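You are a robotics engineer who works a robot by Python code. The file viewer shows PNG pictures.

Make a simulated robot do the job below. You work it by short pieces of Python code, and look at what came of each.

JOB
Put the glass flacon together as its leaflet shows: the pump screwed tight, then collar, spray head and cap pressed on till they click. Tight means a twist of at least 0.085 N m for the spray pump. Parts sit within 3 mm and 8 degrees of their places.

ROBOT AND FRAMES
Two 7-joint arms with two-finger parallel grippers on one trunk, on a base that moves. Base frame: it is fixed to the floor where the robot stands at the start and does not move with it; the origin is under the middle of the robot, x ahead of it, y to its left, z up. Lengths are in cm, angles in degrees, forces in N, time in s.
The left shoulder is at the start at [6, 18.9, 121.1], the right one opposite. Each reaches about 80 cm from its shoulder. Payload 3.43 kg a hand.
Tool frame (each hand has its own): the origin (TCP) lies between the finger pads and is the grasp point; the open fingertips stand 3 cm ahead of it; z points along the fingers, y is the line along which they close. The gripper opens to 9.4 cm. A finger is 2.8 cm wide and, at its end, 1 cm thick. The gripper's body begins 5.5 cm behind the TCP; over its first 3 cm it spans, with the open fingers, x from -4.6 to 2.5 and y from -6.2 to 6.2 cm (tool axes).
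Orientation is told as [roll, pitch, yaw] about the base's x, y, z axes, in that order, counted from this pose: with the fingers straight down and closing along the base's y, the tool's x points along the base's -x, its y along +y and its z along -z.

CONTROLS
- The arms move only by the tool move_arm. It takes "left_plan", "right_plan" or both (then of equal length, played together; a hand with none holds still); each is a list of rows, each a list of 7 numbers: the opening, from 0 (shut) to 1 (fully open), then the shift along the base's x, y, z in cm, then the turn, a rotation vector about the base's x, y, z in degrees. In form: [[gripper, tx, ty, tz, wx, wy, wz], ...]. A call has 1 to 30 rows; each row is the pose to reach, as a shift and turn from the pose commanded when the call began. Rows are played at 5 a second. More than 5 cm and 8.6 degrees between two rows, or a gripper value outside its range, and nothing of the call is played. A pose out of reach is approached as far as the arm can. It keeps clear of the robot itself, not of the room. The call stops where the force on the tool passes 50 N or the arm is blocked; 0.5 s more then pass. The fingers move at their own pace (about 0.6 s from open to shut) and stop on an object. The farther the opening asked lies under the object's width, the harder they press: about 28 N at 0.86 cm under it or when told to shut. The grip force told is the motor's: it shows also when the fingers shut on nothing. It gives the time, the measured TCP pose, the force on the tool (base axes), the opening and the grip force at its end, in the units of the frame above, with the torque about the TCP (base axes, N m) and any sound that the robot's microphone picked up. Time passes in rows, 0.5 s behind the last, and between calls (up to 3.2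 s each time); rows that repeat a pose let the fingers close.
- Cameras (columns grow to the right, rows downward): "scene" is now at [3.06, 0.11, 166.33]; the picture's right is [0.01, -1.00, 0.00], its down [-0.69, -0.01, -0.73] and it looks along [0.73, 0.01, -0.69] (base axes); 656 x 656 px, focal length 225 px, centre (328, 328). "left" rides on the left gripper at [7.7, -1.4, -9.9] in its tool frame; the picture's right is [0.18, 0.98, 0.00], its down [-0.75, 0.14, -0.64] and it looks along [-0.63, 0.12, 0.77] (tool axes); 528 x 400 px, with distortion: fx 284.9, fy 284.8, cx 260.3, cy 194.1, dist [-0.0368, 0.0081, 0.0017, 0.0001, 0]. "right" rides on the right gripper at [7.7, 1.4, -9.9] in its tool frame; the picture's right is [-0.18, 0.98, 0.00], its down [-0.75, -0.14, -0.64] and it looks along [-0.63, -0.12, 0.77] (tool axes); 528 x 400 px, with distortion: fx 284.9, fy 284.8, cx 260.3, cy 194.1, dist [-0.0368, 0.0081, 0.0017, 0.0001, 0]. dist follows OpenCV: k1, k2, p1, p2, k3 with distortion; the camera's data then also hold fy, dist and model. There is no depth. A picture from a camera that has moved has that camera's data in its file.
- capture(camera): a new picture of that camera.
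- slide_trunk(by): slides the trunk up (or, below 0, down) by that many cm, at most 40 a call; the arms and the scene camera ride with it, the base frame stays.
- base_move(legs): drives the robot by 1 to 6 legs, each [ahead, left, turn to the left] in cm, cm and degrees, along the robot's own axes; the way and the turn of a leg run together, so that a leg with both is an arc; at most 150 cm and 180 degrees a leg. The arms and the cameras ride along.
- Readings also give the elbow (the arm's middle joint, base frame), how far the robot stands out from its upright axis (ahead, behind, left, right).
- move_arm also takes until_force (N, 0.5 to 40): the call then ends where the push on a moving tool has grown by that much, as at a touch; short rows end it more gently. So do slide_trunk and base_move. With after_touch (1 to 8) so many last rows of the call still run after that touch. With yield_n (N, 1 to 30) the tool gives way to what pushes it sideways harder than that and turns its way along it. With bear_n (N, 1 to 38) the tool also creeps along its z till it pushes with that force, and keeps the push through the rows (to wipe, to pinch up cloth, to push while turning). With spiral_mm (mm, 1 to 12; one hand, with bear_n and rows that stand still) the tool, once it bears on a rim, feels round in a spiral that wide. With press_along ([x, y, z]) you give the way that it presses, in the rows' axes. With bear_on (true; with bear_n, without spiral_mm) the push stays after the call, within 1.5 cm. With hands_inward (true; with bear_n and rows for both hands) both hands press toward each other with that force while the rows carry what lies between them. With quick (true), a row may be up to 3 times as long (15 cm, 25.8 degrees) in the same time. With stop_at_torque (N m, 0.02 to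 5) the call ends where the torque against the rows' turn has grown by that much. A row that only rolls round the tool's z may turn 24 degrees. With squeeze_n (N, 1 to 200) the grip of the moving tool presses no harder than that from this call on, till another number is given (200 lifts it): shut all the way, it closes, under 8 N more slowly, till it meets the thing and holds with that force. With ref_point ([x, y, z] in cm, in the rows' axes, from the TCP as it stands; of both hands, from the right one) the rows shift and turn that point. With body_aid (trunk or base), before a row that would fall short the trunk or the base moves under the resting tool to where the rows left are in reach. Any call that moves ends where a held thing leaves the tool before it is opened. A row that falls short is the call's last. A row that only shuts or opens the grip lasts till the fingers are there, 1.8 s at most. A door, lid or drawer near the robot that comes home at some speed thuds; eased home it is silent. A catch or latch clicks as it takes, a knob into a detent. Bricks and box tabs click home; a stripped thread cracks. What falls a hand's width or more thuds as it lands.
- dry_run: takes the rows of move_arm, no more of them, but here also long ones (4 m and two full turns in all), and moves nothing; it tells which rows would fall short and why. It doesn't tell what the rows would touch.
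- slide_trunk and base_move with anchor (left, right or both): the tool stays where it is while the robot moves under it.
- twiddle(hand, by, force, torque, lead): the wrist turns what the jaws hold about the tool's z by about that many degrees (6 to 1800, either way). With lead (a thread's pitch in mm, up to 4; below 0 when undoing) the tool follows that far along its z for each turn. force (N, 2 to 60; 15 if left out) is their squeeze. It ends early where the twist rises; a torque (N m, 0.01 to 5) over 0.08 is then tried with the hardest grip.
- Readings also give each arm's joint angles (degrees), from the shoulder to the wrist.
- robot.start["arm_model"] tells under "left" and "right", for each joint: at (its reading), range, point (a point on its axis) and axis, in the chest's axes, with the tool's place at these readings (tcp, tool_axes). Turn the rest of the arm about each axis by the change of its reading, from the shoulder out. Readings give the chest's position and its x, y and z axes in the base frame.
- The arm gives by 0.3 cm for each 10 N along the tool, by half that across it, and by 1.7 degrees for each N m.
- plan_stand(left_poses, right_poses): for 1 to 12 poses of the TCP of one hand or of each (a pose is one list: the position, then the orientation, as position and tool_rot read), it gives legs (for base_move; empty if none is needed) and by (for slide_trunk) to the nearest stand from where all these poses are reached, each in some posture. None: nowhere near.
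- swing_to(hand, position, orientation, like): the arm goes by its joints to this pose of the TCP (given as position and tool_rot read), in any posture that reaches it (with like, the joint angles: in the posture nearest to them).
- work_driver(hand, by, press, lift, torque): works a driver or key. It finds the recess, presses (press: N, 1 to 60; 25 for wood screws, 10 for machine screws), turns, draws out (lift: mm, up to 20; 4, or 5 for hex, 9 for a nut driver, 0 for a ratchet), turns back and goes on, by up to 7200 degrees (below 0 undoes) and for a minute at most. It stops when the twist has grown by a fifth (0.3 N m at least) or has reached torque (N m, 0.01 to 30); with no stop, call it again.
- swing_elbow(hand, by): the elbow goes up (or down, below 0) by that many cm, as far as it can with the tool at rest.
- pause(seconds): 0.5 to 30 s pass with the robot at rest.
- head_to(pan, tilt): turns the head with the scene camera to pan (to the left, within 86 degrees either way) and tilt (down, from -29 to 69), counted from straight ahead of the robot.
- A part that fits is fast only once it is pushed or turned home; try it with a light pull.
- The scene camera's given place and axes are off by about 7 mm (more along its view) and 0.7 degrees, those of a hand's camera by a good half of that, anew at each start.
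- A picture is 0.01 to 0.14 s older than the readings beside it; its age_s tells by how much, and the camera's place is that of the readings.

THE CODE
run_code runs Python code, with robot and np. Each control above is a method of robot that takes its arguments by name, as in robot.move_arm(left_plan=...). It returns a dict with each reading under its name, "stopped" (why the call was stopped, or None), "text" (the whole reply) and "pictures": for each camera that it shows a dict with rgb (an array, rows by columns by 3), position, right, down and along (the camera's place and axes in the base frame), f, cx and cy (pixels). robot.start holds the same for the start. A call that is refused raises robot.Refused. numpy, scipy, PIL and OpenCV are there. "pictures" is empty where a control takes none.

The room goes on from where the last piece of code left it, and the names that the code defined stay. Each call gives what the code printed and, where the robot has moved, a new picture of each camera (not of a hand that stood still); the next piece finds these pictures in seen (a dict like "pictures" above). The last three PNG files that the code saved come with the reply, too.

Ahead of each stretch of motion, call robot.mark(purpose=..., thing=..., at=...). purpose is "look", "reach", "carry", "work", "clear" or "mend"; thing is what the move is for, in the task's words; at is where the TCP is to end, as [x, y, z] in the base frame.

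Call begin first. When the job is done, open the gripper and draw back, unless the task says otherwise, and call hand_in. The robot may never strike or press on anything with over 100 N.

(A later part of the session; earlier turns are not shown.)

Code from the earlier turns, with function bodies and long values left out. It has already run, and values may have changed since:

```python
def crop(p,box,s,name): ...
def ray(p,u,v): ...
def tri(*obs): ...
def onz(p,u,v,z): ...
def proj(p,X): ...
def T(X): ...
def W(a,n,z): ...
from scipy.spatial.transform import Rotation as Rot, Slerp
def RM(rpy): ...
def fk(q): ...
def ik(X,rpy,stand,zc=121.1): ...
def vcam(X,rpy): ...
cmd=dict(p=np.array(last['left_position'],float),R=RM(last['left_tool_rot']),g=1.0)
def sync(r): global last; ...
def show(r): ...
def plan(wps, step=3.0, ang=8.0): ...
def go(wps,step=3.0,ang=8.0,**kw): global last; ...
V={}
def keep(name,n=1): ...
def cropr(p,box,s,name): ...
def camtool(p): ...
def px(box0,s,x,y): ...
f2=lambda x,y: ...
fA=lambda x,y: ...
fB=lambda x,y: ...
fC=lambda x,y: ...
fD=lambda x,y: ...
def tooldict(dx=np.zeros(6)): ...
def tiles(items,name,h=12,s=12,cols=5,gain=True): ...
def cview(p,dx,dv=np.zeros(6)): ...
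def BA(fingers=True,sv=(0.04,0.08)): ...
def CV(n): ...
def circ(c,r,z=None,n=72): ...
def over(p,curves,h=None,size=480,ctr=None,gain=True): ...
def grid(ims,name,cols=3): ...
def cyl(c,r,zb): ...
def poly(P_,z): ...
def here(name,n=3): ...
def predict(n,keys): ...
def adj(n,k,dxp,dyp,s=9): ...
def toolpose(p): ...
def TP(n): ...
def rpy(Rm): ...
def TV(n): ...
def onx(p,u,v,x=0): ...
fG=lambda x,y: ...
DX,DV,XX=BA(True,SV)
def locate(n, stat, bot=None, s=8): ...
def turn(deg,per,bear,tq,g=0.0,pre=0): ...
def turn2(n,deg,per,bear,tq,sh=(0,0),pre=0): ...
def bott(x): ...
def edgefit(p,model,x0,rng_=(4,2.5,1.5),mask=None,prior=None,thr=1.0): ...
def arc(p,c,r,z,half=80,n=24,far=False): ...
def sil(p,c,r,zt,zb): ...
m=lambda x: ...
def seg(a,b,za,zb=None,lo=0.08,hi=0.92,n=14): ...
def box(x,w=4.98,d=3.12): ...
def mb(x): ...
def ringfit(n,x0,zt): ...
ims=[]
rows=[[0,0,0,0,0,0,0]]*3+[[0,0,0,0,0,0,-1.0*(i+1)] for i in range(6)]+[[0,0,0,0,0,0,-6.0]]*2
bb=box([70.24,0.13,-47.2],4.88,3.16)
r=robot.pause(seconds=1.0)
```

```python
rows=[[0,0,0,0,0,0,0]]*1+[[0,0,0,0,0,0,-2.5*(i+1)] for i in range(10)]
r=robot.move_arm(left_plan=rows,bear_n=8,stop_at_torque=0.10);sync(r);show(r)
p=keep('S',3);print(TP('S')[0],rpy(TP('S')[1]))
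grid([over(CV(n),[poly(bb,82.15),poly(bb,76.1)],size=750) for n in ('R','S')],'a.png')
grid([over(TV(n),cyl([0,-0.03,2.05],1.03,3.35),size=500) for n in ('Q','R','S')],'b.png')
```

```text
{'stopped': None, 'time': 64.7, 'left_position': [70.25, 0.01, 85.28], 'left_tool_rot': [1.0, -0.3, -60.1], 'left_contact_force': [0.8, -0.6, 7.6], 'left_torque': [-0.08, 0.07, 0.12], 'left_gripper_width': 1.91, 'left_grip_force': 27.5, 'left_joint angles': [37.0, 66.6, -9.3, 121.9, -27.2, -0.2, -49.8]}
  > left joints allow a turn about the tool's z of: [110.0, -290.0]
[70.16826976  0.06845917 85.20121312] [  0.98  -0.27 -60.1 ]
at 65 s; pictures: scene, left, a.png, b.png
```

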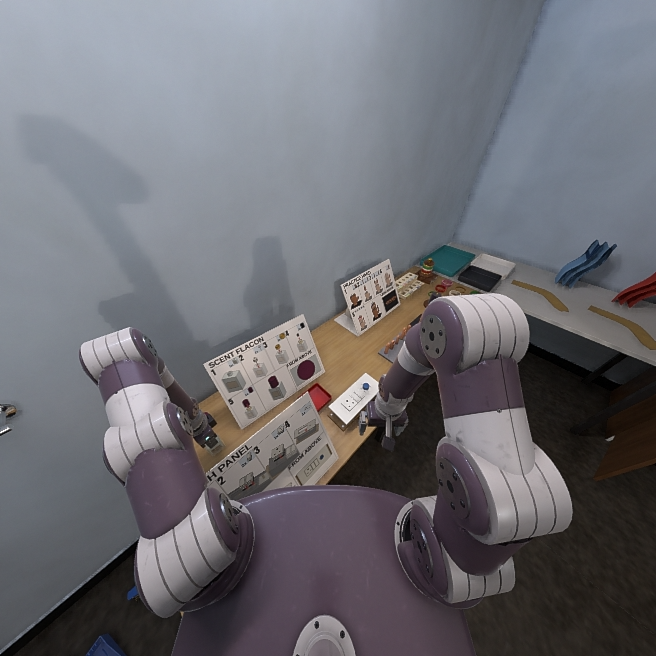

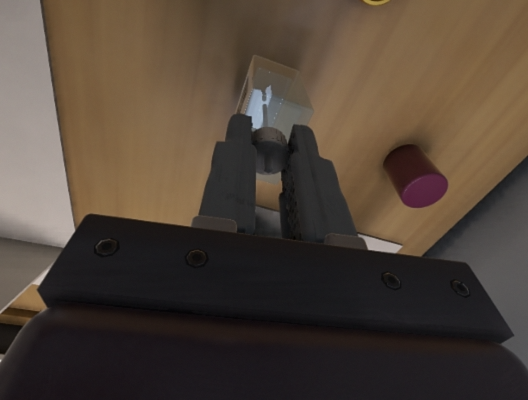

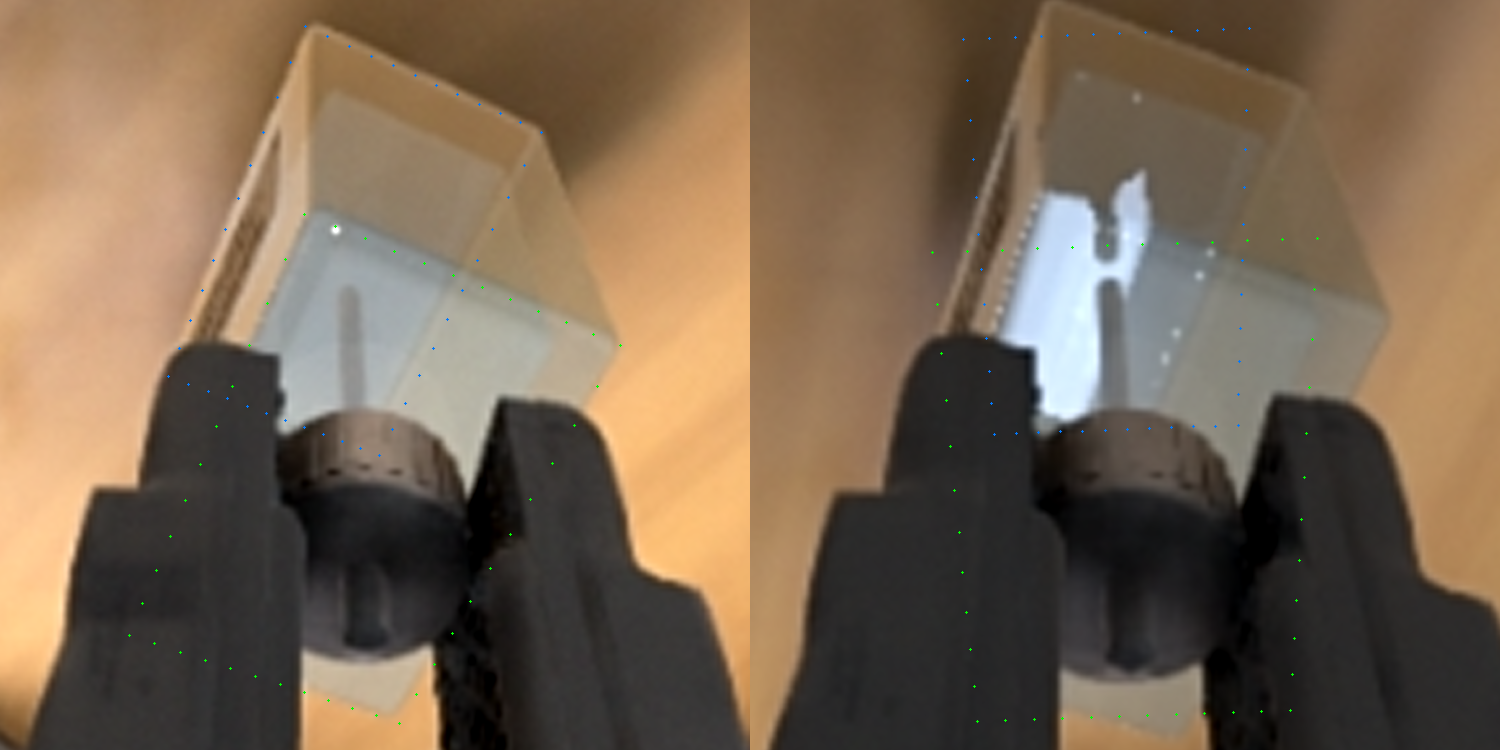

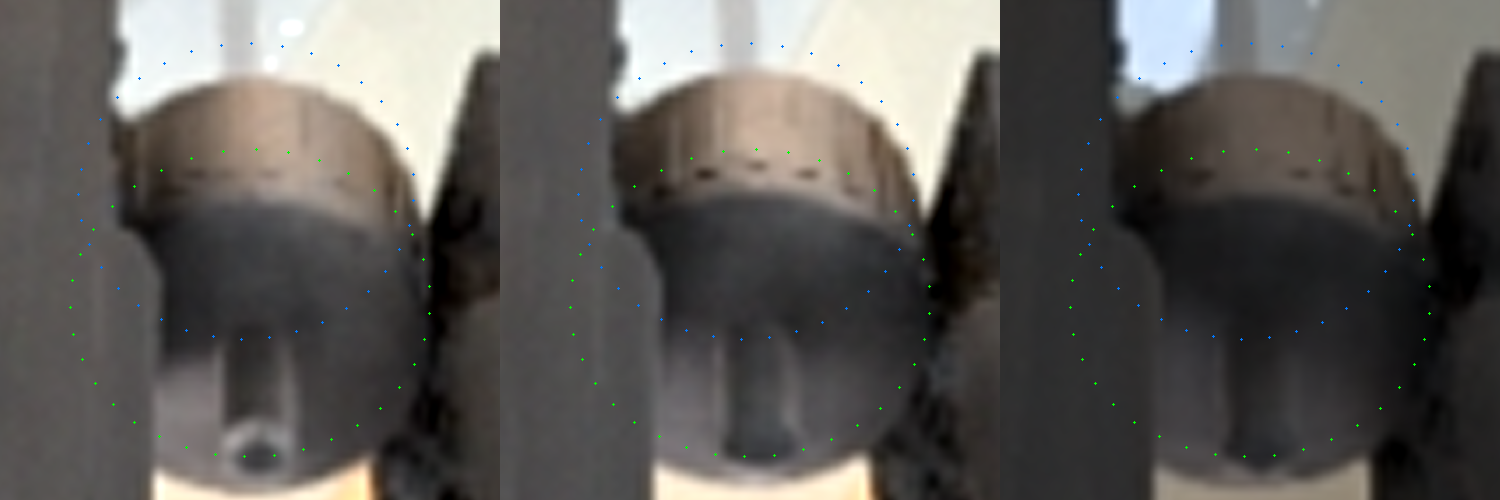

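```python
robot.mark(purpose='mend',thing='spray pump',at=[70.2,0.1,85.7])
t,Rm=TP('S');rv=Rot.from_matrix(RM([0,0,-60.1])@Rm.T).as_rotvec(degrees=True)*0.6
r=robot.move_arm(left_plan=[[0.33,0,0,0.2,0,0,0],[0.33,0,0,0.72,*map(float,rv)]]);sync(r);show(r);cmd['g']=0.33
p=keep('T',3);print(TP('T')[0],rpy(TP('T')[1]))
p=CV('T')
def mb3(x):
    b=box(x,x[3],x[4]);zb,zs=75.95+x[5],82.03+x[6]
    return [seg(b[1],b[2],zb),seg(b[2],b[3],zb,hi=0.8),seg(b[1],b[1],zb,zs),seg(b[1],b[2],zs,hi=0.6),seg(b[1],b[0],zs,lo=0.03,hi=0.25,n=6),seg(b[1],b[0],zs,lo=0.85,hi=0.98,n=5),seg(b[0],b[3],zs,lo=0.04,hi=0.4,n=8)]
capm=lambda p:(lambda x:sil(p,x[:2],x[2],x[3],x[4]))
for n_ in 'CKOST':
    q=CV(n_);print(n_,'cap',[np.round(a,2) for a in edgefit(q,capm(q),[82.36,3.34,1.6,79.74,75.95],prior=lambda y:[(y[2]-1.6)*300],mask=lambda uv:uv[:,1]<213+(uv[:,0]-88)*0.125)])
grid([over(p,mb3([70.2,0.1,-69,4.88,3.16,0,0.1]),size=900)],'a.png')
```

```text
{'stopped': None, 'time': 65.6, 'left_position': [70.12, 0.18, 85.68], 'left_tool_rot': [0.6, 0.2, -60.7], 'left_contact_force': [-0.3, 0.2, -0.3], 'left_torque': [0.0, -0.03, -0.01], 'left_gripper_width': 3.1, 'left_grip_force': 0.0, 'left_joint angles': [36.9, 67.0, -11.7, 123.2, -18.8, 1.0, -58.6]}
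  > left joints allow a turn about the tool's z of: [100.0, -260.0]
[70.13981229  0.05412553 85.67267414] [  0.57   0.22 -60.62]
C cap [array([82.09,  3.34,  1.6 , 80.19, 76.41]), np.float64(0.11), np.int64(55)]
K cap [array([82.21,  3.28,  1.6 , 79.98, 76.14]), np.float64(0.02), np.int64(40)]
O cap [array([82.3 ,  3.28,  1.6 , 80.04, 76.21]), np.float64(0.1), np.int64(45)]
S cap [array([82.21,  3.55,  1.6 , 79.94, 76.09]), np.float64(0.1), np.int64(56)]
T cap [array([82.13,  3.4 ,  1.6 , 79.96, 76.1 ]), np.float64(0.1), np.int64(56)]
at 66 s; pictures: scene, left, a.png
```

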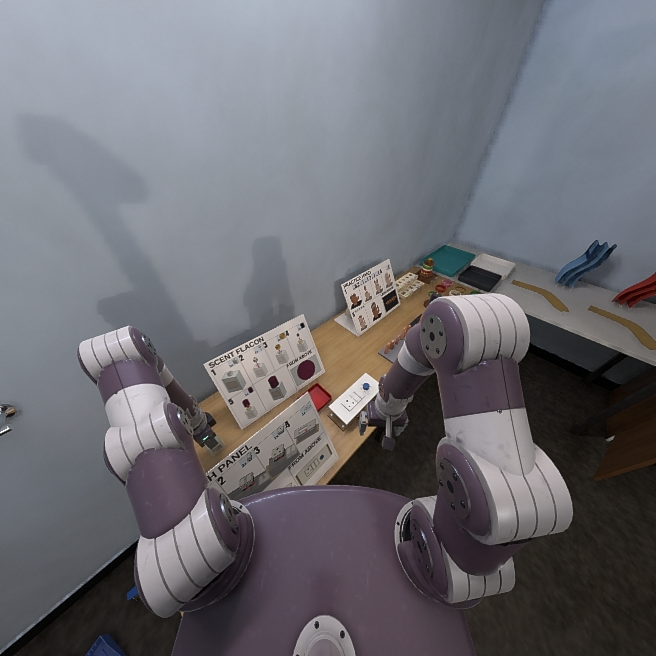

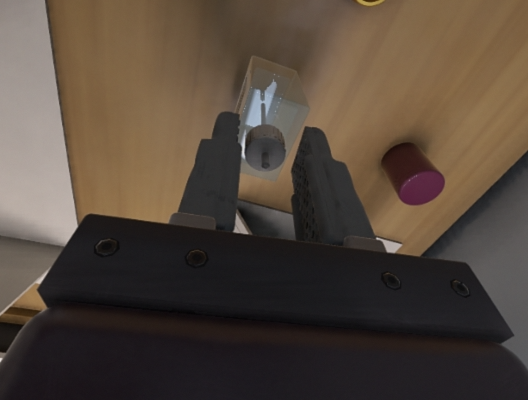

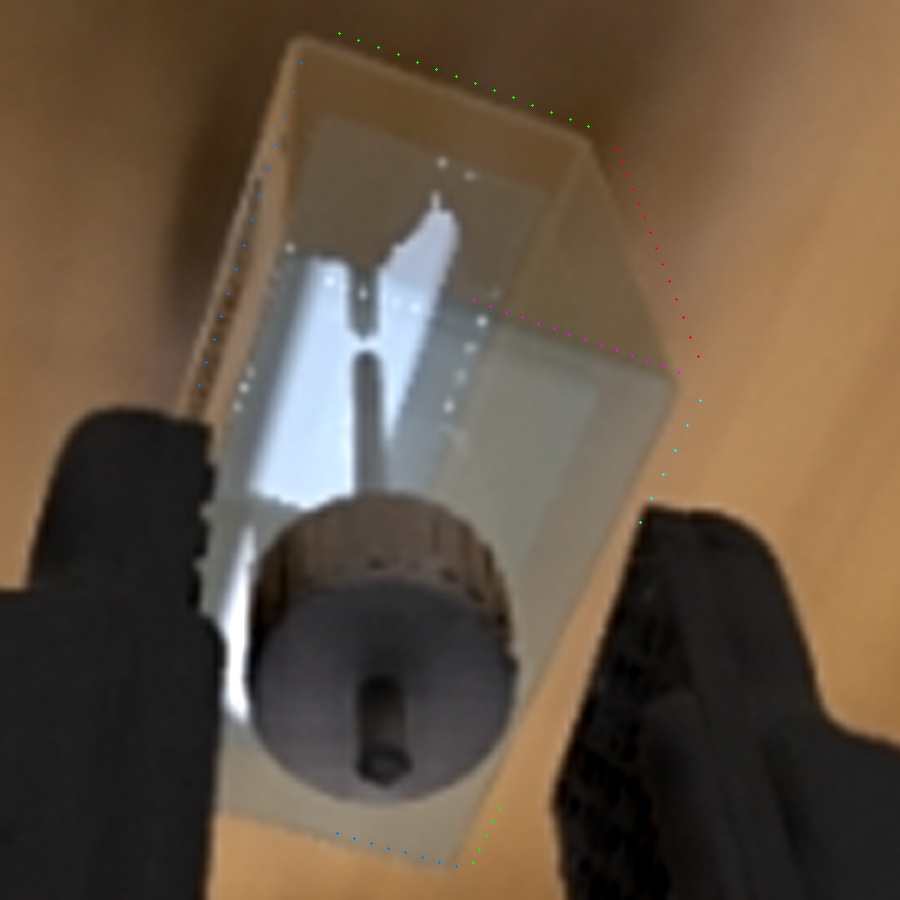

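```python
p=CV('T')
def mb3(x):
    b=box(x,x[3],x[4]);zb,zs=75.95+x[5],82.03+x[6]
    return [seg(b[1],b[2],zb),seg(b[2],b[3],zb,hi=0.8),seg(b[1],b[1],zb,zs),seg(b[1],b[2],zs,hi=0.45,n=8),seg(b[1],b[0],zs,lo=0.03,hi=0.55,n=10),seg(b[1],b[0],zs,lo=0.8,hi=0.97,n=5),seg(b[0],b[3],zs,lo=0.04,hi=0.6,n=12)]
xb,e,n=edgefit(p,mb3,[70.08,-0.1,-68,4.88,3.16,0.1,0.15],rng_=(3,2,1.2),prior=lambda y:[(y[3]-4.88)*10,(y[4]-3.16)*10,(y[5]-0.12)*20,(y[6]-0.15)*20]);t,Rm=TP('T')
print(xb.round(2),e,n,'shoulder in tool',(Rm.T@(np.r_[xb[:2],82.03+xb[6]]-t)).round(2))
for zt_ in (83.3,83.45,83.6):
    x,e,n=edgefit(p,m,[70.08,-0.1,1.03,zt_,1.3],prior=lambda y:[(y[3]-zt_)*300]);print(x.round(2),e,n)
grid([over(p,mb3(xb),size=900)],'a.png')
```

```text
[ 70.06  -0.04 -68.57   4.88   3.16   0.12   0.15] 0.11 73 shoulder in tool [-0.06 -0.15  3.49]
[70.21 -0.18  1.03 83.3   1.34] 0.06 55
[70.14 -0.11  1.02 83.45  1.32] 0.06 55
[70.08 -0.04  1.01 83.6   1.31] 0.07 55
at 66 s; pictures: a.png
```

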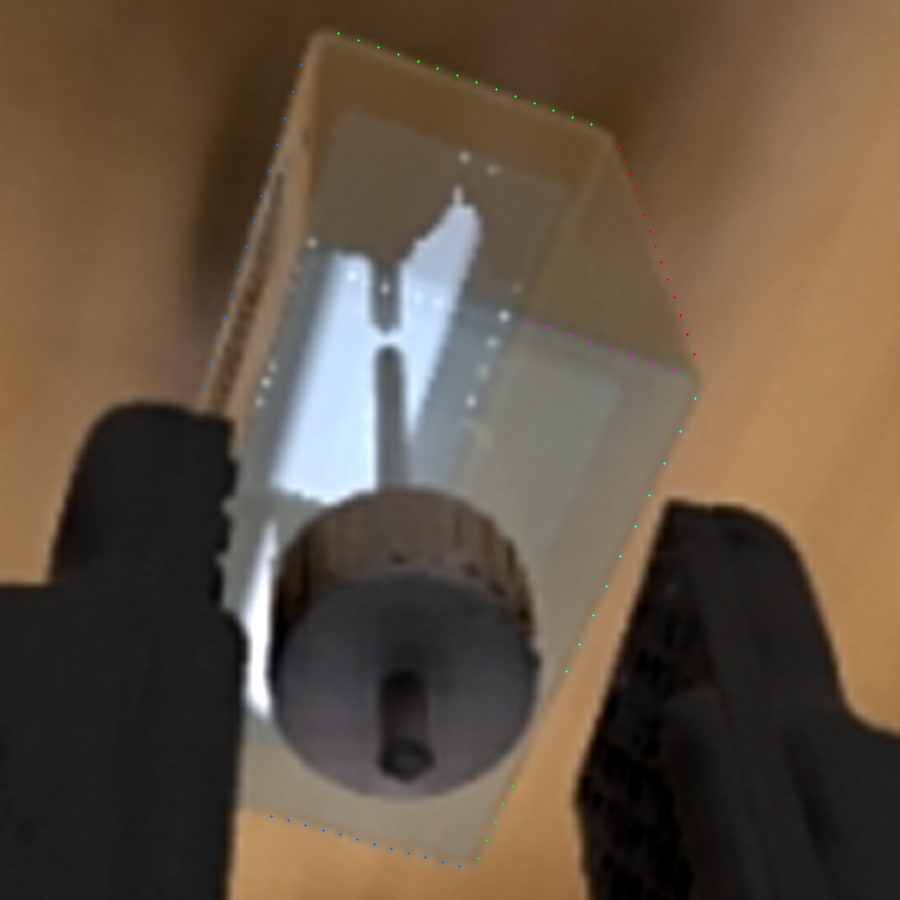

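```python
cmd['p'],cmd['R']=TP('T')
robot.mark(purpose='work',thing='spray pump',at=[70.07,-0.04,85.65])
r=go([((70.07,-0.04,85.65),(0,0,-60.6),0.27),((70.07,-0.04,85.65),None,0.25),((70.07,-0.04,85.65),None,0.0)])
p=keep('U0',3)
rows=[[0,0,0,0,0,0,0]]*3+[[0,0,0,0,0,0,-2.0*(i+1)] for i in range(20)]
r=robot.move_arm(left_plan=rows,bear_n=14,stop_at_torque=0.13);sync(r);show(r)
p=keep('U',3);print(TP('U')[0],rpy(TP('U')[1]))
bb=box(xb,4.88,3.16)
grid([over(CV(n),[poly(bb,82.18),poly(bb,76.07)],size=750) for n in ('U0','U')],'a.png')
grid([over(TV(n),cyl([0,-0.03,2.05],1.03,3.35),size=500) for n in ('S','U0','U')],'b.png')
```

```text
{'stopped': None, 'time': 66.7, 'left_position': [70.12, 0.01, 85.61], 'left_tool_rot': [0.2, 0.2, -60.6], 'left_contact_force': [0.1, -0.1, 0.0], 'left_torque': [-0.01, 0.0, 0.03], 'left_gripper_width': 1.93, 'left_grip_force': 27.9, 'left_joint angles': [36.7, 67.1, -11.9, 123.2, -14.3, 1.4, -62.9]}
  > left joints allow a turn about the tool's z of: [100.0, -260.0]
{'stopped': 'stopped in row 6 (left hand): the torque grew by the amount asked; the commanded pose is now the measured one', 'time': 68.4, 'left_position': [70.26, 0.05, 85.67], 'left_tool_rot': [0.0, 0.3, -63.4], 'left_contact_force': [-2.1, 0.7, 3.5], 'left_torque': [-0.04, 0.04, -0.02], 'left_gripper_width': 1.93, 'left_grip_force': 28.4, 'left_joint angles': [36.7, 67.2, -11.8, 122.8, -7.9, 1.7, -72.1]}
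  > left joints allow a turn about the tool's z of: [110.0, -260.0]
  > stopped in row 6 (left hand): the torque grew by the amount asked; the commanded pose is now the measured one
[70.19710416  0.02873226 85.62478661] [  0.08   0.24 -63.36]
at 68 s; pictures: scene, left, a.png, b.png
```

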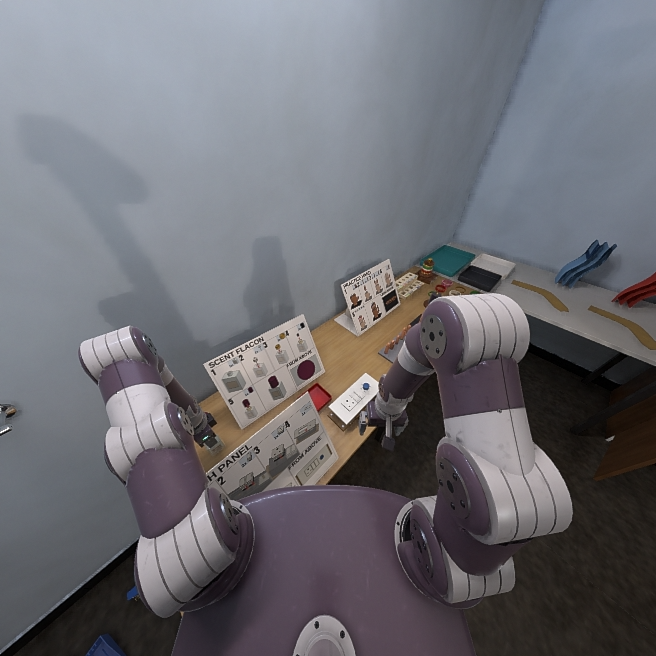

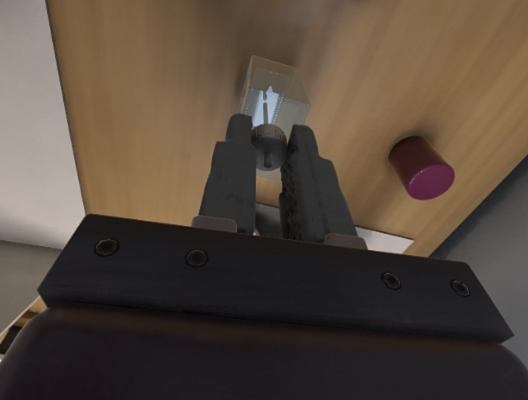

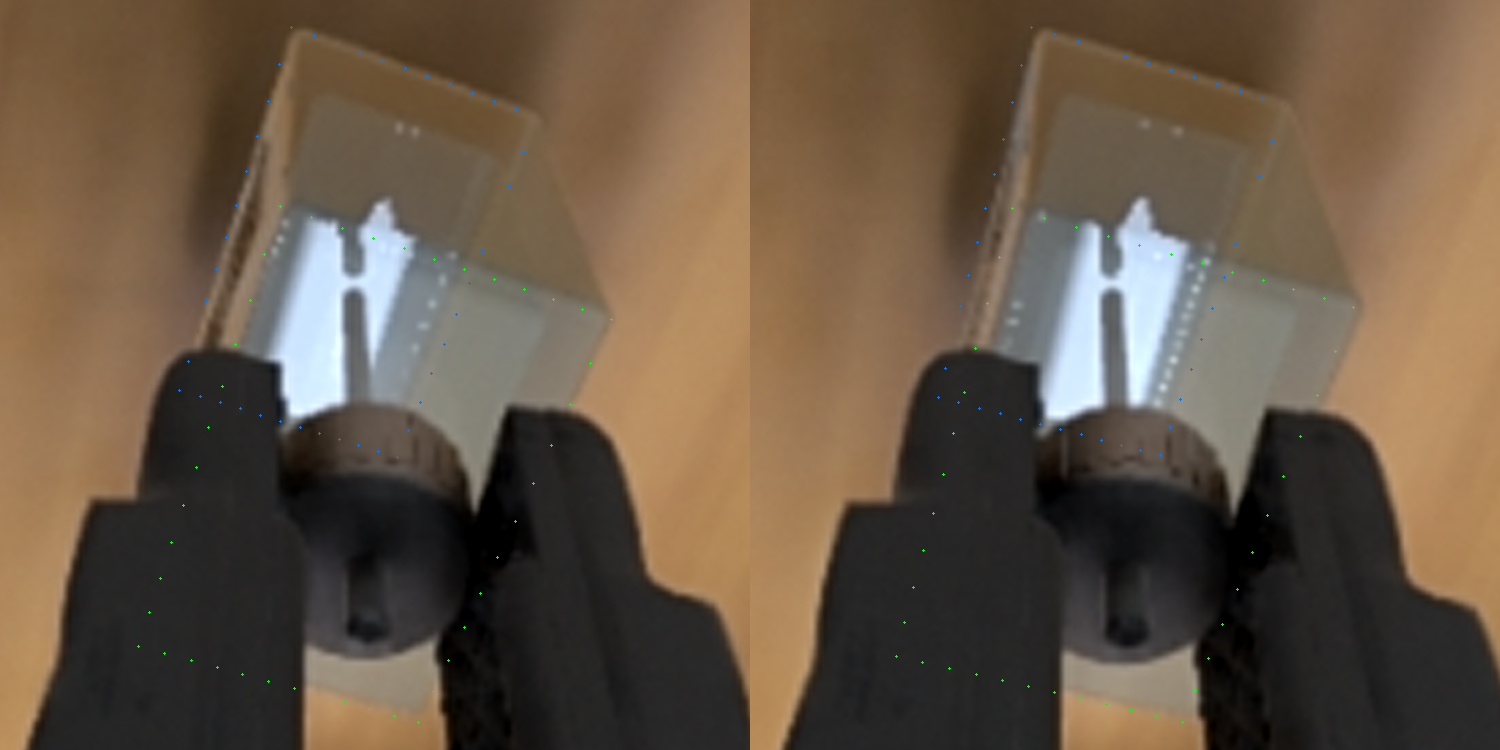

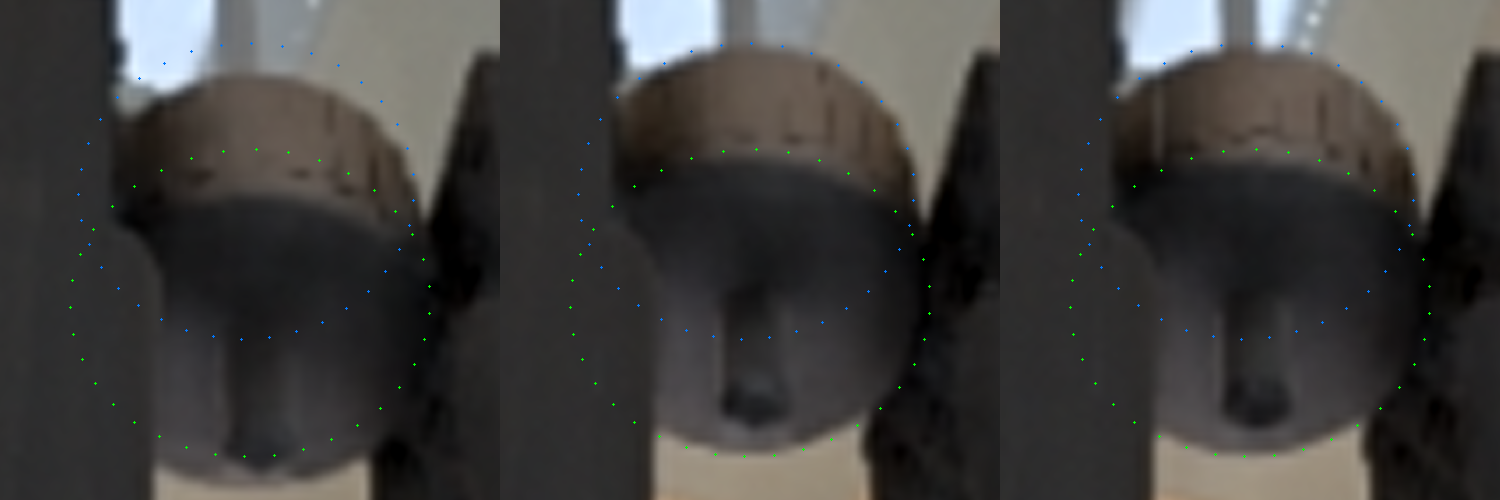

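```python
print('nozzle',tri((CV('K'),417,122),(CV('C'),342.7,57)),XX['head'].round(2),onz(CV('K'),417,122,76.9),onz(CV('C'),342.7,57,76.9))
cmd['p'],cmd['R']=TP('U');t=cmd['p'].copy();cmd['g']=0
robot.mark(purpose='work',thing='spray pump',at=[70.2,0.03,85.65])
r=go([(t+[0,0,0.6],None,0,0.3),(t+[0,0,0.8],(0,0,-38),0)],ang=6.5)
p=keep('V0',2)
r=go([(t+[0,0,-0.15],None,0,0.25)],until_force=3)
p=keep('V',2)
grid([over(TV(n),cyl([0,-0.03,2.05],1.03,3.35),size=500,h=70,ctr=(268,120)) for n in ('U','V0','V')],'b.png')
```

```text
nozzle (array([59.9 ,  4.96, 77.  ]), [0.01, 0.01]) [60.35  5.48 77.19] [59.85  5.02 76.9 ] [59.89  4.99 76.9 ]
{'stopped': None, 'time': 69.9, 'left_position': [70.29, -0.06, 86.37], 'left_tool_rot': [0.0, -0.1, -38.0], 'left_contact_force': [-0.8, -0.6, -0.8], 'left_torque': [-0.03, 0.0, 0.01], 'left_gripper_width': 1.93, 'left_grip_force': 27.7, 'left_joint angles': [36.8, 65.2, -10.8, 123.2, 1.4, 2.3, -56.1]}
  > left joints allow a turn about the tool's z of: [130.0, -230.0]
{'stopped': "stopped in row 4 (left hand): the force on the tool changed by as much as was asked; the commanded pose now lies on the row's line, as far along as the tool got", 'time': 71.4, 'left_position': [70.19, -0.1, 85.69], 'left_tool_rot': [0.0, 0.1, -38.0], 'left_contact_force': [-0.1, -0.7, -1.6], 'left_torque': [-0.01, 0.0, 0.02], 'left_gripper_width': 1.93, 'left_grip_force': 27.8, 'left_joint angles': [36.8, 66.3, -10.4, 122.3, 1.0, 1.6, -55.9]}
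  > left joints allow a turn about the tool's z of: [130.0, -230.0]
  > stopped in row 4 (left hand): the force on the tool changed by as much as was asked; the commanded pose now lies on the row's line, as far along as the tool got
at 71 s; pictures: scene, left, b.png
```

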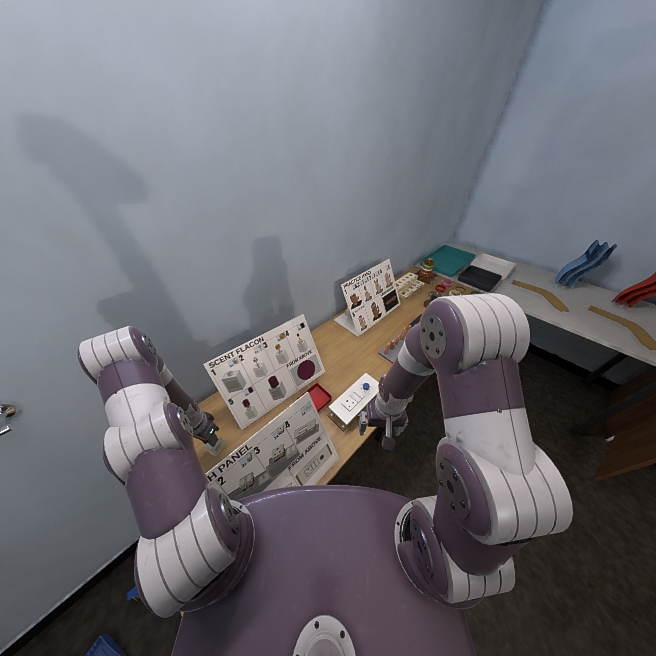

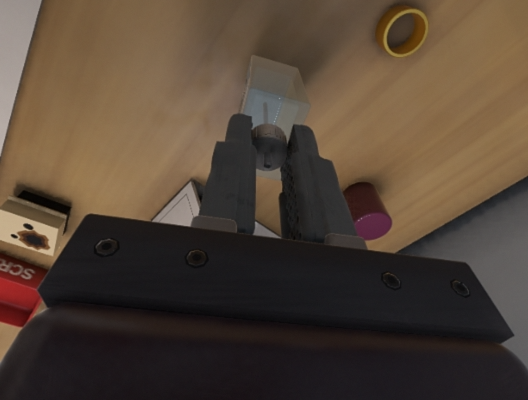

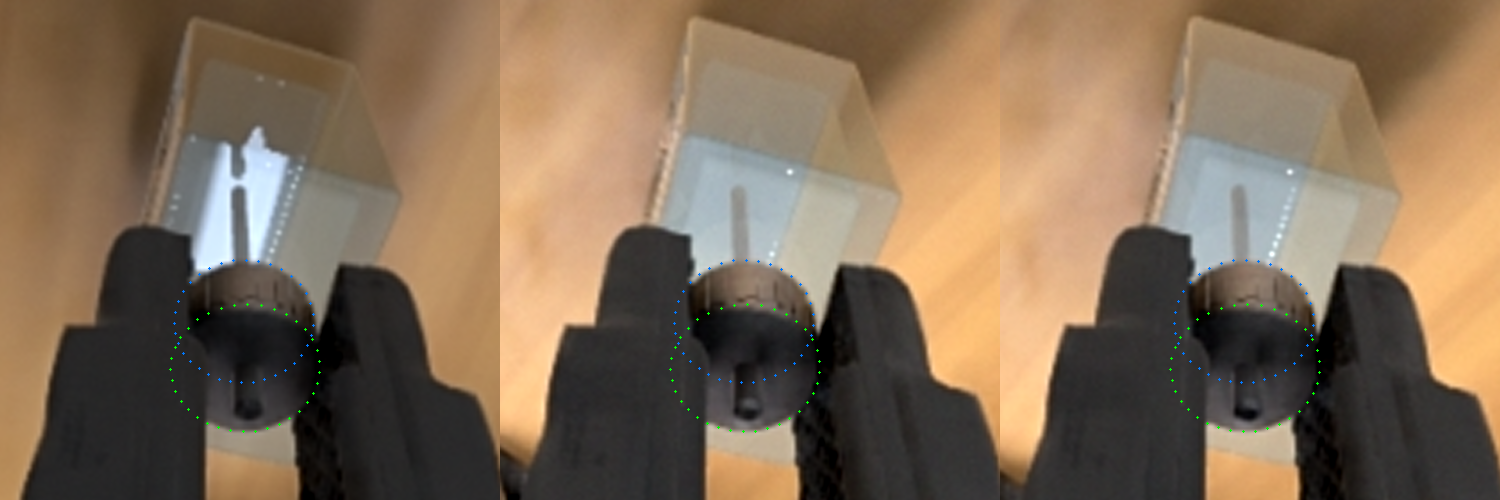

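```python
cmd['p'],cmd['R']=TP('V');t=cmd['p'].copy()
robot.mark(purpose='clear',thing='spray pump',at=[70.2,0.3,88.5])
r=go([(t,None,0.4),(t+[0,0.2,3.0],None,0.45,1.5)])
p=keep('W',3)
robot.mark(purpose='reach',thing='collar',at=[70.0,9.1,79.4])
r=go([((70.1,4,89.5),(0,0,-22),0.45),((70.0,7.8,86.5),(0,0,-8),0.45),((70.0,9.1,81.8),(0,0,5),0.45)],step=2.5,ang=8)
p=keep('X',3);print(TP('X')[0],rpy(TP('X')[1]))
def topc(n,c,r,z,rng_=(3,1.5,1.0)):
    p=CV(n);x,e,k=edgefit(p,lambda x:[circ([x[0],x[1],z],x[2],n=60)],[c[0],c[1],r],rng_=rng_);return x,e
obs=[]
for n_ in ['B','C','H','I','M','P','Q','R','V','W','X']:
    x,e=topc(n_,[70.03,9.08],1.08,77.25);print(n_,x.round(2),e);obs.append((CV(n_),*proj(CV(n_),[x[0],x[1],77.25])[0]))
print(tri(*obs))
grid([over(CV('X'),cyl([70.03,9.08,77.25],1.27,76.05),size=700)],'a.png')
```

```text
{'stopped': None, 'time': 72.8, 'left_position': [70.12, 0.29, 88.49], 'left_tool_rot': [-0.1, 0.1, -38.1], 'left_contact_force': [-0.5, -0.2, 0.3], 'left_torque': [-0.02, 0.0, -0.01], 'left_gripper_width': 4.27, 'left_grip_force': 0.1, 'left_joint angles': [37.3, 61.5, -11.0, 124.8, 0.5, 4.7, -55.8]}
  > left joints allow a turn about the tool's z of: [120.0, -230.0]
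{'stopped': None, 'time': 74.7, 'left_position': [70.03, 9.13, 81.56], 'left_tool_rot': [0.1, 0.1, 5.1], 'left_contact_force': [0.1, 1.0, -0.1], 'left_torque': [0.03, -0.02, -0.03], 'left_gripper_width': 4.27, 'left_grip_force': 0.0, 'left_joint angles': [50.4, 74.3, -9.5, 108.9, -0.4, 6.4, -24.8]}
  > left joints allow a turn about the tool's z of: [150.0, -200.0]
[69.94066542  9.08525934 81.60372724] [0.02 0.17 5.1 ]
B [70.12  9.08  1.07] 0.09
C [70.08  9.07  1.08] 0.09
H [70.02  9.05  1.09] 0.09
I [70.    9.08  1.09] 0.03
M [70.    9.1   1.09] 0.09
P [70.14  9.05  1.09] 0.08
Q [70.16  9.11  1.09] 0.09
R [70.1   9.11  1.08] 0.1
V [70.11  9.16  1.09] 0.1
W [70.03  9.15  1.09] 0.01
X [70.07  9.02  1.09] 0.09
(array([70.06,  9.05, 77.37]), [0.06, 0.02, 0.03, 0.02, 0.01, 0.06, 0.05, 0.02, 0.07, 0.09, 0.06])
at 75 s; pictures: scene, left, a.png
```

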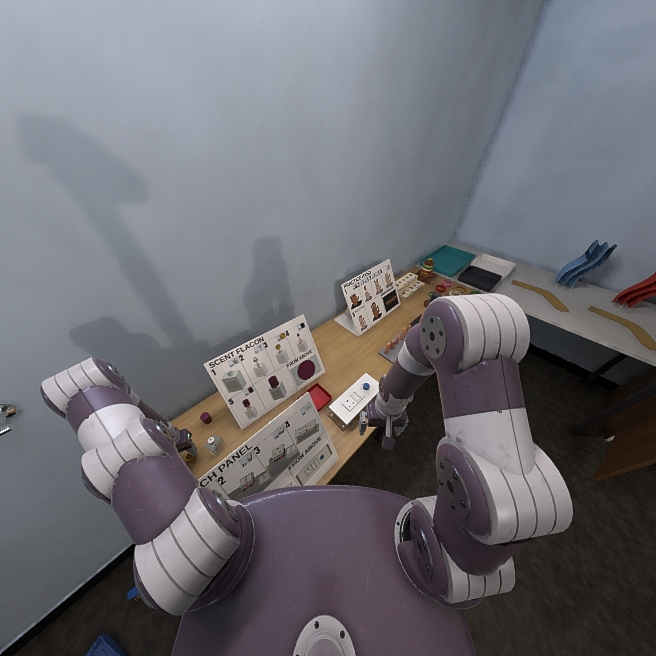

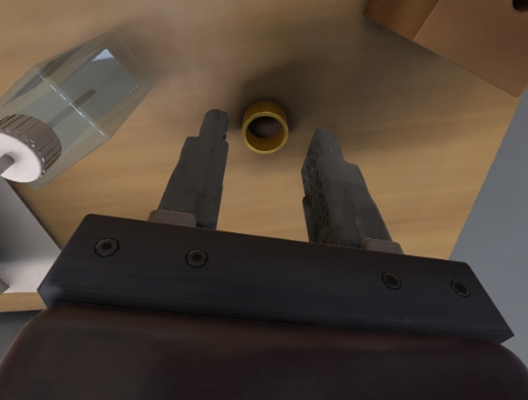

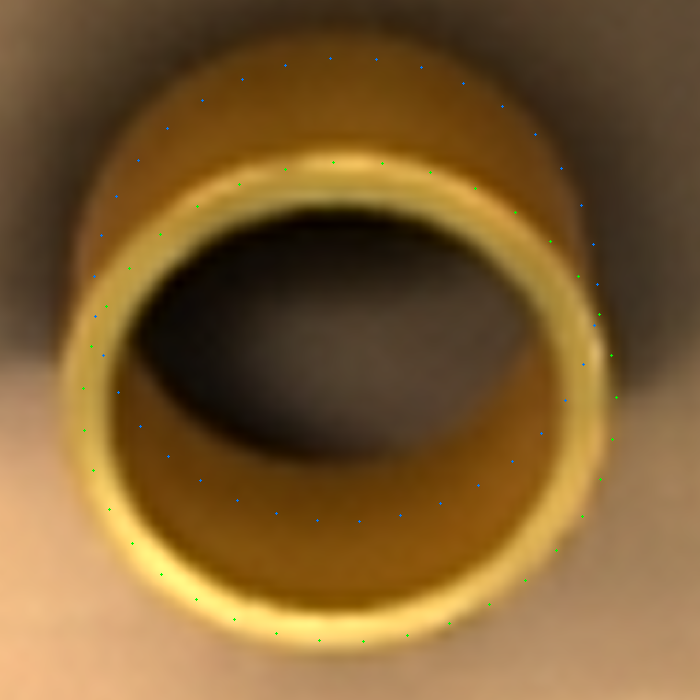

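```python
ZC=77.37
x,e=topc('X',[70.03,9.03],1.08,ZC);print(x.round(2))
cmd['p'],cmd['R']=TP('X')
r=go([((x[0],x[1],79.5),(0,0,5),0.37)],step=0.8)
p=keep('Y',3);t,Rm=TP('Y');print(t,rpy(Rm))
x,e=topc('Y',[70.03,9.03],1.08,ZC,rng_=(5,2.5,1.0));print(x.round(2),e,'in tool',(Rm.T@(np.r_[x[:2],ZC]-t)).round(2))
grid([over(CV('Y'),cyl([x[0],x[1],ZC],1.3,76.0)+[circ([x[0],x[1],ZC],1.08)],size=700)],'a.png')
```

```text
[70.01  9.    1.08]
{'stopped': None, 'time': 75.6, 'left_position': [70.12, 9.11, 79.63], 'left_tool_rot': [0.0, -0.2, 5.1], 'left_contact_force': [-0.1, 0.7, 0.5], 'left_torque': [0.04, -0.02, 0.02], 'left_gripper_width': 3.45, 'left_grip_force': 0.0, 'left_joint angles': [50.2, 77.4, -8.8, 106.3, -0.3, 4.8, -24.8]}
  > left joints allow a turn about the tool's z of: [150.0, -200.0]
[70.07985552  9.03765733 79.66747515] [ 0.13 -0.23  5.1 ]
[70.08  9.01  1.09] 0.09 in tool [ 0.01 -0.03  2.3 ]
at 76 s; pictures: scene, left, a.png
```

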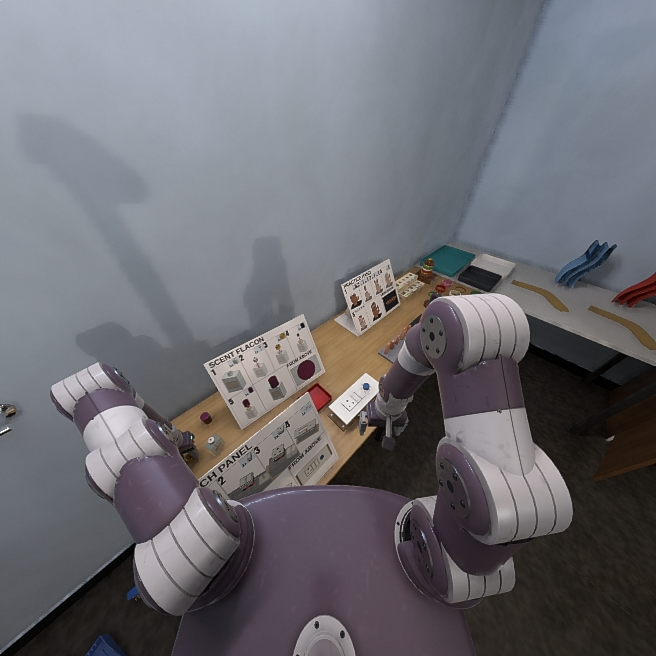

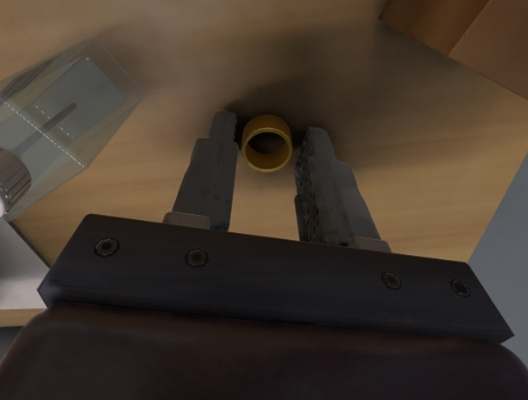

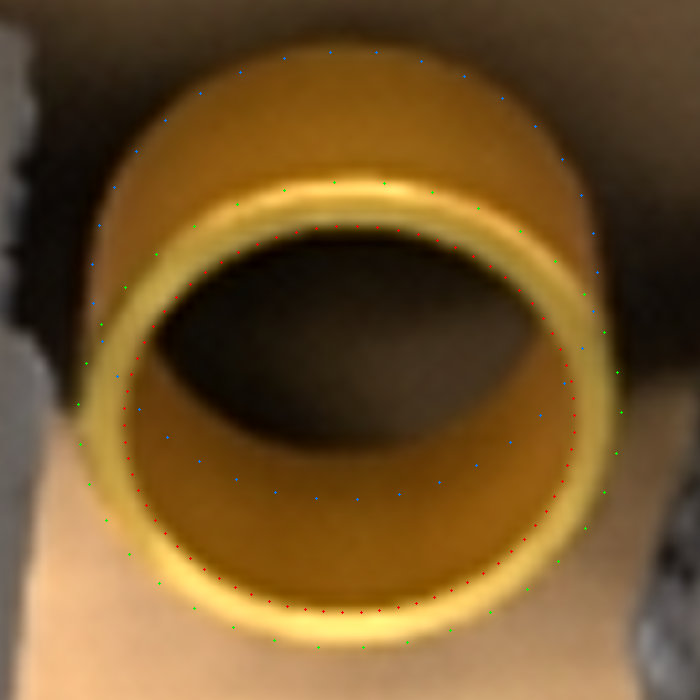

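```python
def pumpfit(n,zt_,x0,mask=None):
    p=CV(n);mm=lambda x:sil(p,x[:2],x[2],zt_,zt_-x[3])
    x,e,k=edgefit(p,mm,[x0[0],x0[1],1.02,1.31],mask=mask,prior=lambda y:[(y[3]-1.31)*10]);return x,e,mm
xw,e,_=pumpfit('W',83.6,[70.2,-0.05]);print('W',xw.round(2),e)
cmd['p'],cmd['R']=TP('Y')
r=go([((70.08,9.01,79.5),(0,0,5),0.33),((70.08,9.01,79.5),None,0.31),((70.08,9.01,79.5),None,0.0)])
p=keep('Z0',3);print(TP('Z0')[0])
if 2.1<r['left_gripper_width']<2.8:
    robot.mark(purpose='carry',thing='collar',at=[float(xw[0]),float(xw[1]),85.8])
    r=go([((70.08,9.0,81),None,0,1.5),((70.1,8.0,86),None,0),((70.12,5.0,89),None,0),((xw[0],xw[1]+1.5,89.2),None,0),((xw[0],xw[1],88.8),None,0,0.9)],step=2.5)
    p=keep('Z',3);t,Rm=TP('Z');print(t,rpy(Rm))
    grid([over(CV('Z'),cyl([xw[0],xw[1],83.6],1.02,82.29),size=900,h=60,ctr=(268,130))],'a.png')
```

```text
W [70.12 -0.03  0.98  1.45] 0.22
{'stopped': None, 'time': 76.6, 'left_position': [70.06, 9.12, 79.42], 'left_tool_rot': [0.0, -0.1, 5.1], 'left_contact_force': [0.0, 0.1, 0.2], 'left_torque': [0.01, -0.02, -0.01], 'left_gripper_width': 2.43, 'left_grip_force': 28.5, 'left_joint angles': [50.1, 77.7, -8.8, 105.9, -0.4, 5.1, -24.5]}
  > left joints allow a turn about the tool's z of: [150.0, -200.0]
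[70.08634341  9.05960161 79.43430744]
{'stopped': None, 'time': 79.2, 'left_position': [70.04, -0.09, 88.78], 'left_tool_rot': [-0.2, 0.1, 5.0], 'left_contact_force': [0.0, 1.0, 0.5], 'left_torque': [-0.01, 0.02, -0.01], 'left_gripper_width': 2.43, 'left_grip_force': 28.0, 'left_joint angles': [36.8, 58.6, -6.4, 123.1, 1.7, 4.7, -13.5]}
  > left joints allow a turn about the tool's z of: [160.0, -190.0]
[70.03646824 -0.18850003 88.77189705] [-0.15  0.09  4.96]
at 79 s; pictures: scene, left, a.png
```

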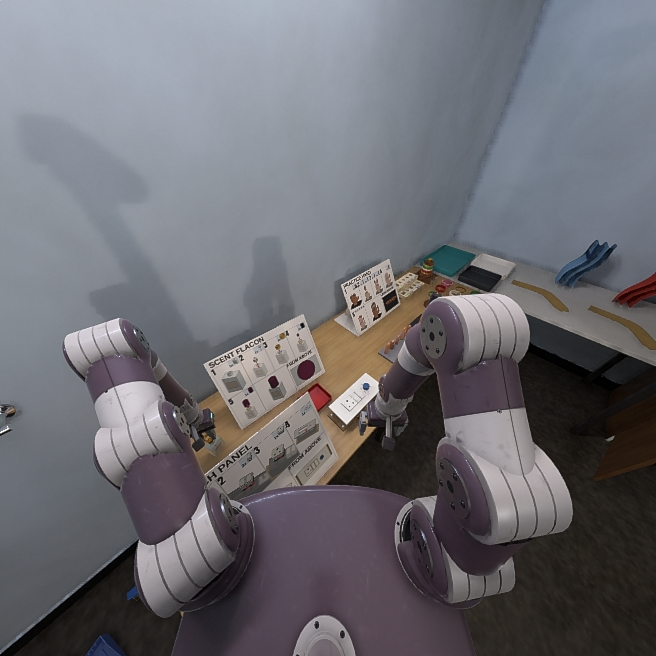

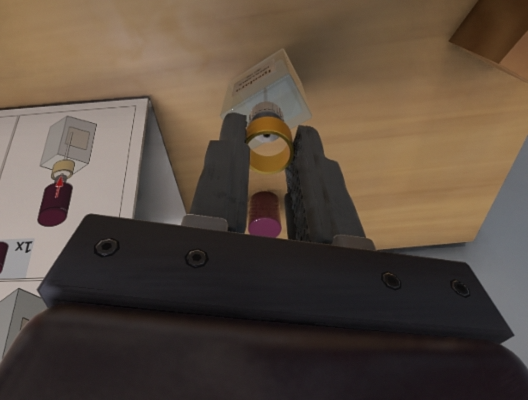

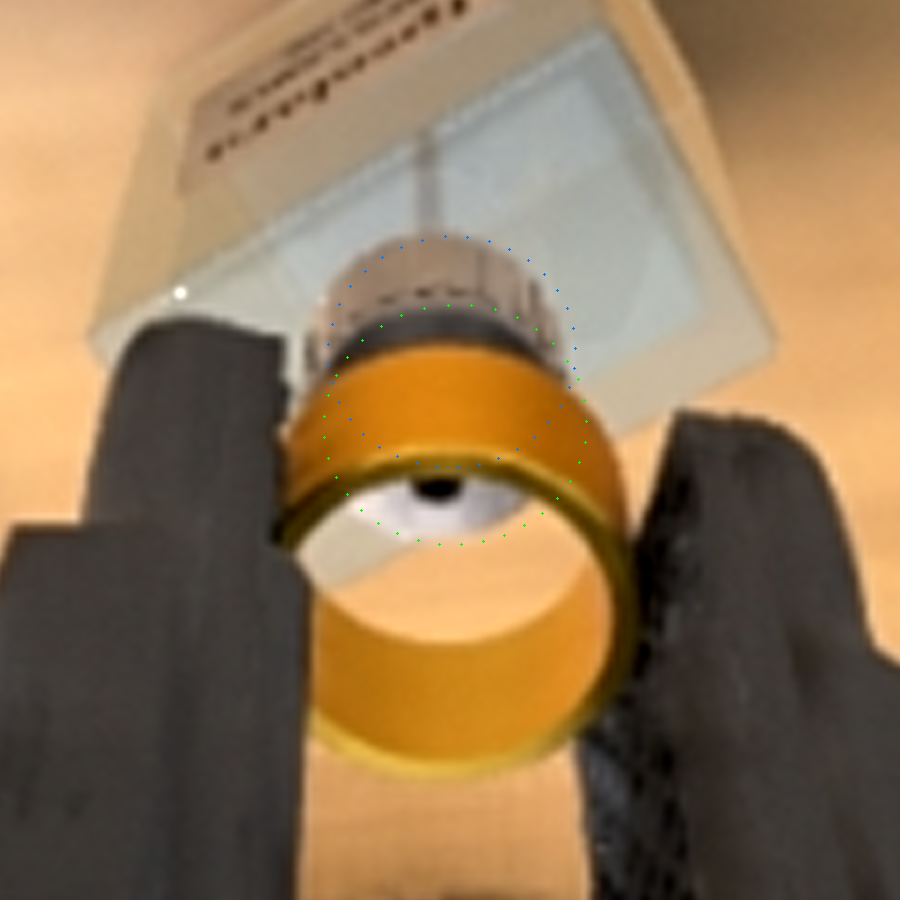

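```python
def arc2(p,c,r,z,a1,a2,n=20):
    a0=np.arctan2(p['position'][1]-c[1],p['position'][0]-c[0]);a=a0+np.radians(np.linspace(a1,a2,n))
    return np.stack([c[0]+r*np.cos(a),c[1]+r*np.sin(a),np.full(n,z)],1)
def collar_in_hand(n,zt_=2.1):
    p=TV(n);mm=lambda x:[arc2(p,x,1.3,zt_+x[2],-50,50),arc2(p,x,1.08,zt_+x[2],140,220),arc2(p,x,1.3,zt_+0.03,145,215)]
    x,e,k=edgefit(p,mm,[0,0,1.4]);return x,e,over(p,mm(x),size=600)
ims=[]
for n_ in('Z0','Z'):
    x,e,im=collar_in_hand(n_);print(n_,x.round(2),e);ims.append(im)
p=CV('Z');t,Rm=TP('Z')
mm=lambda x:[arc2(p,x,1.02,82.29,-80,80,30),arc2(p,x,1.0,83.6,145,215)]
xz,e,k=edgefit(p,mm,[70.1,-0.15]);print(xz.round(2),e,'in tool',(Rm.T@(np.r_[xz,83.6]-t)).round(2))
def mb4(x):
    b=box(x,4.88,3.16);zb,zs=76.0+x[3],82.18+x[3]
    return [seg(b[1],b[2],zb),seg(b[2],b[3],zb),seg(b[1],b[1],zb,zs),seg(b[3],b[3],zb,zs),seg(b[1],b[2],zs),seg(b[1],b[0],zs,lo=0.03,hi=0.3,n=8),seg(b[2],b[3],zs)]
x4,e,k=edgefit(p,mb4,[xz[0],xz[1],-43,0],rng_=(3,2,1.2),prior=lambda y:[y[3]*10]);print(x4.round(2),e)
grid(ims[1:]+[over(p,mm(xz)+mb4(x4),size=600)],'a.png')
cropr(V['Z'],(0,90,130,290),6,'b.png')
```

```text
Z0 [ 0.19 -0.    1.19] 0.24
Z [0.03 0.03 1.44] 0.18
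[70.13 -0.19] 0.12 in tool [-0.11  0.    5.17]
[ 70.13  -0.15 -42.9   -0.04] 0.13
at 79 s; pictures: a.png, b.png
```

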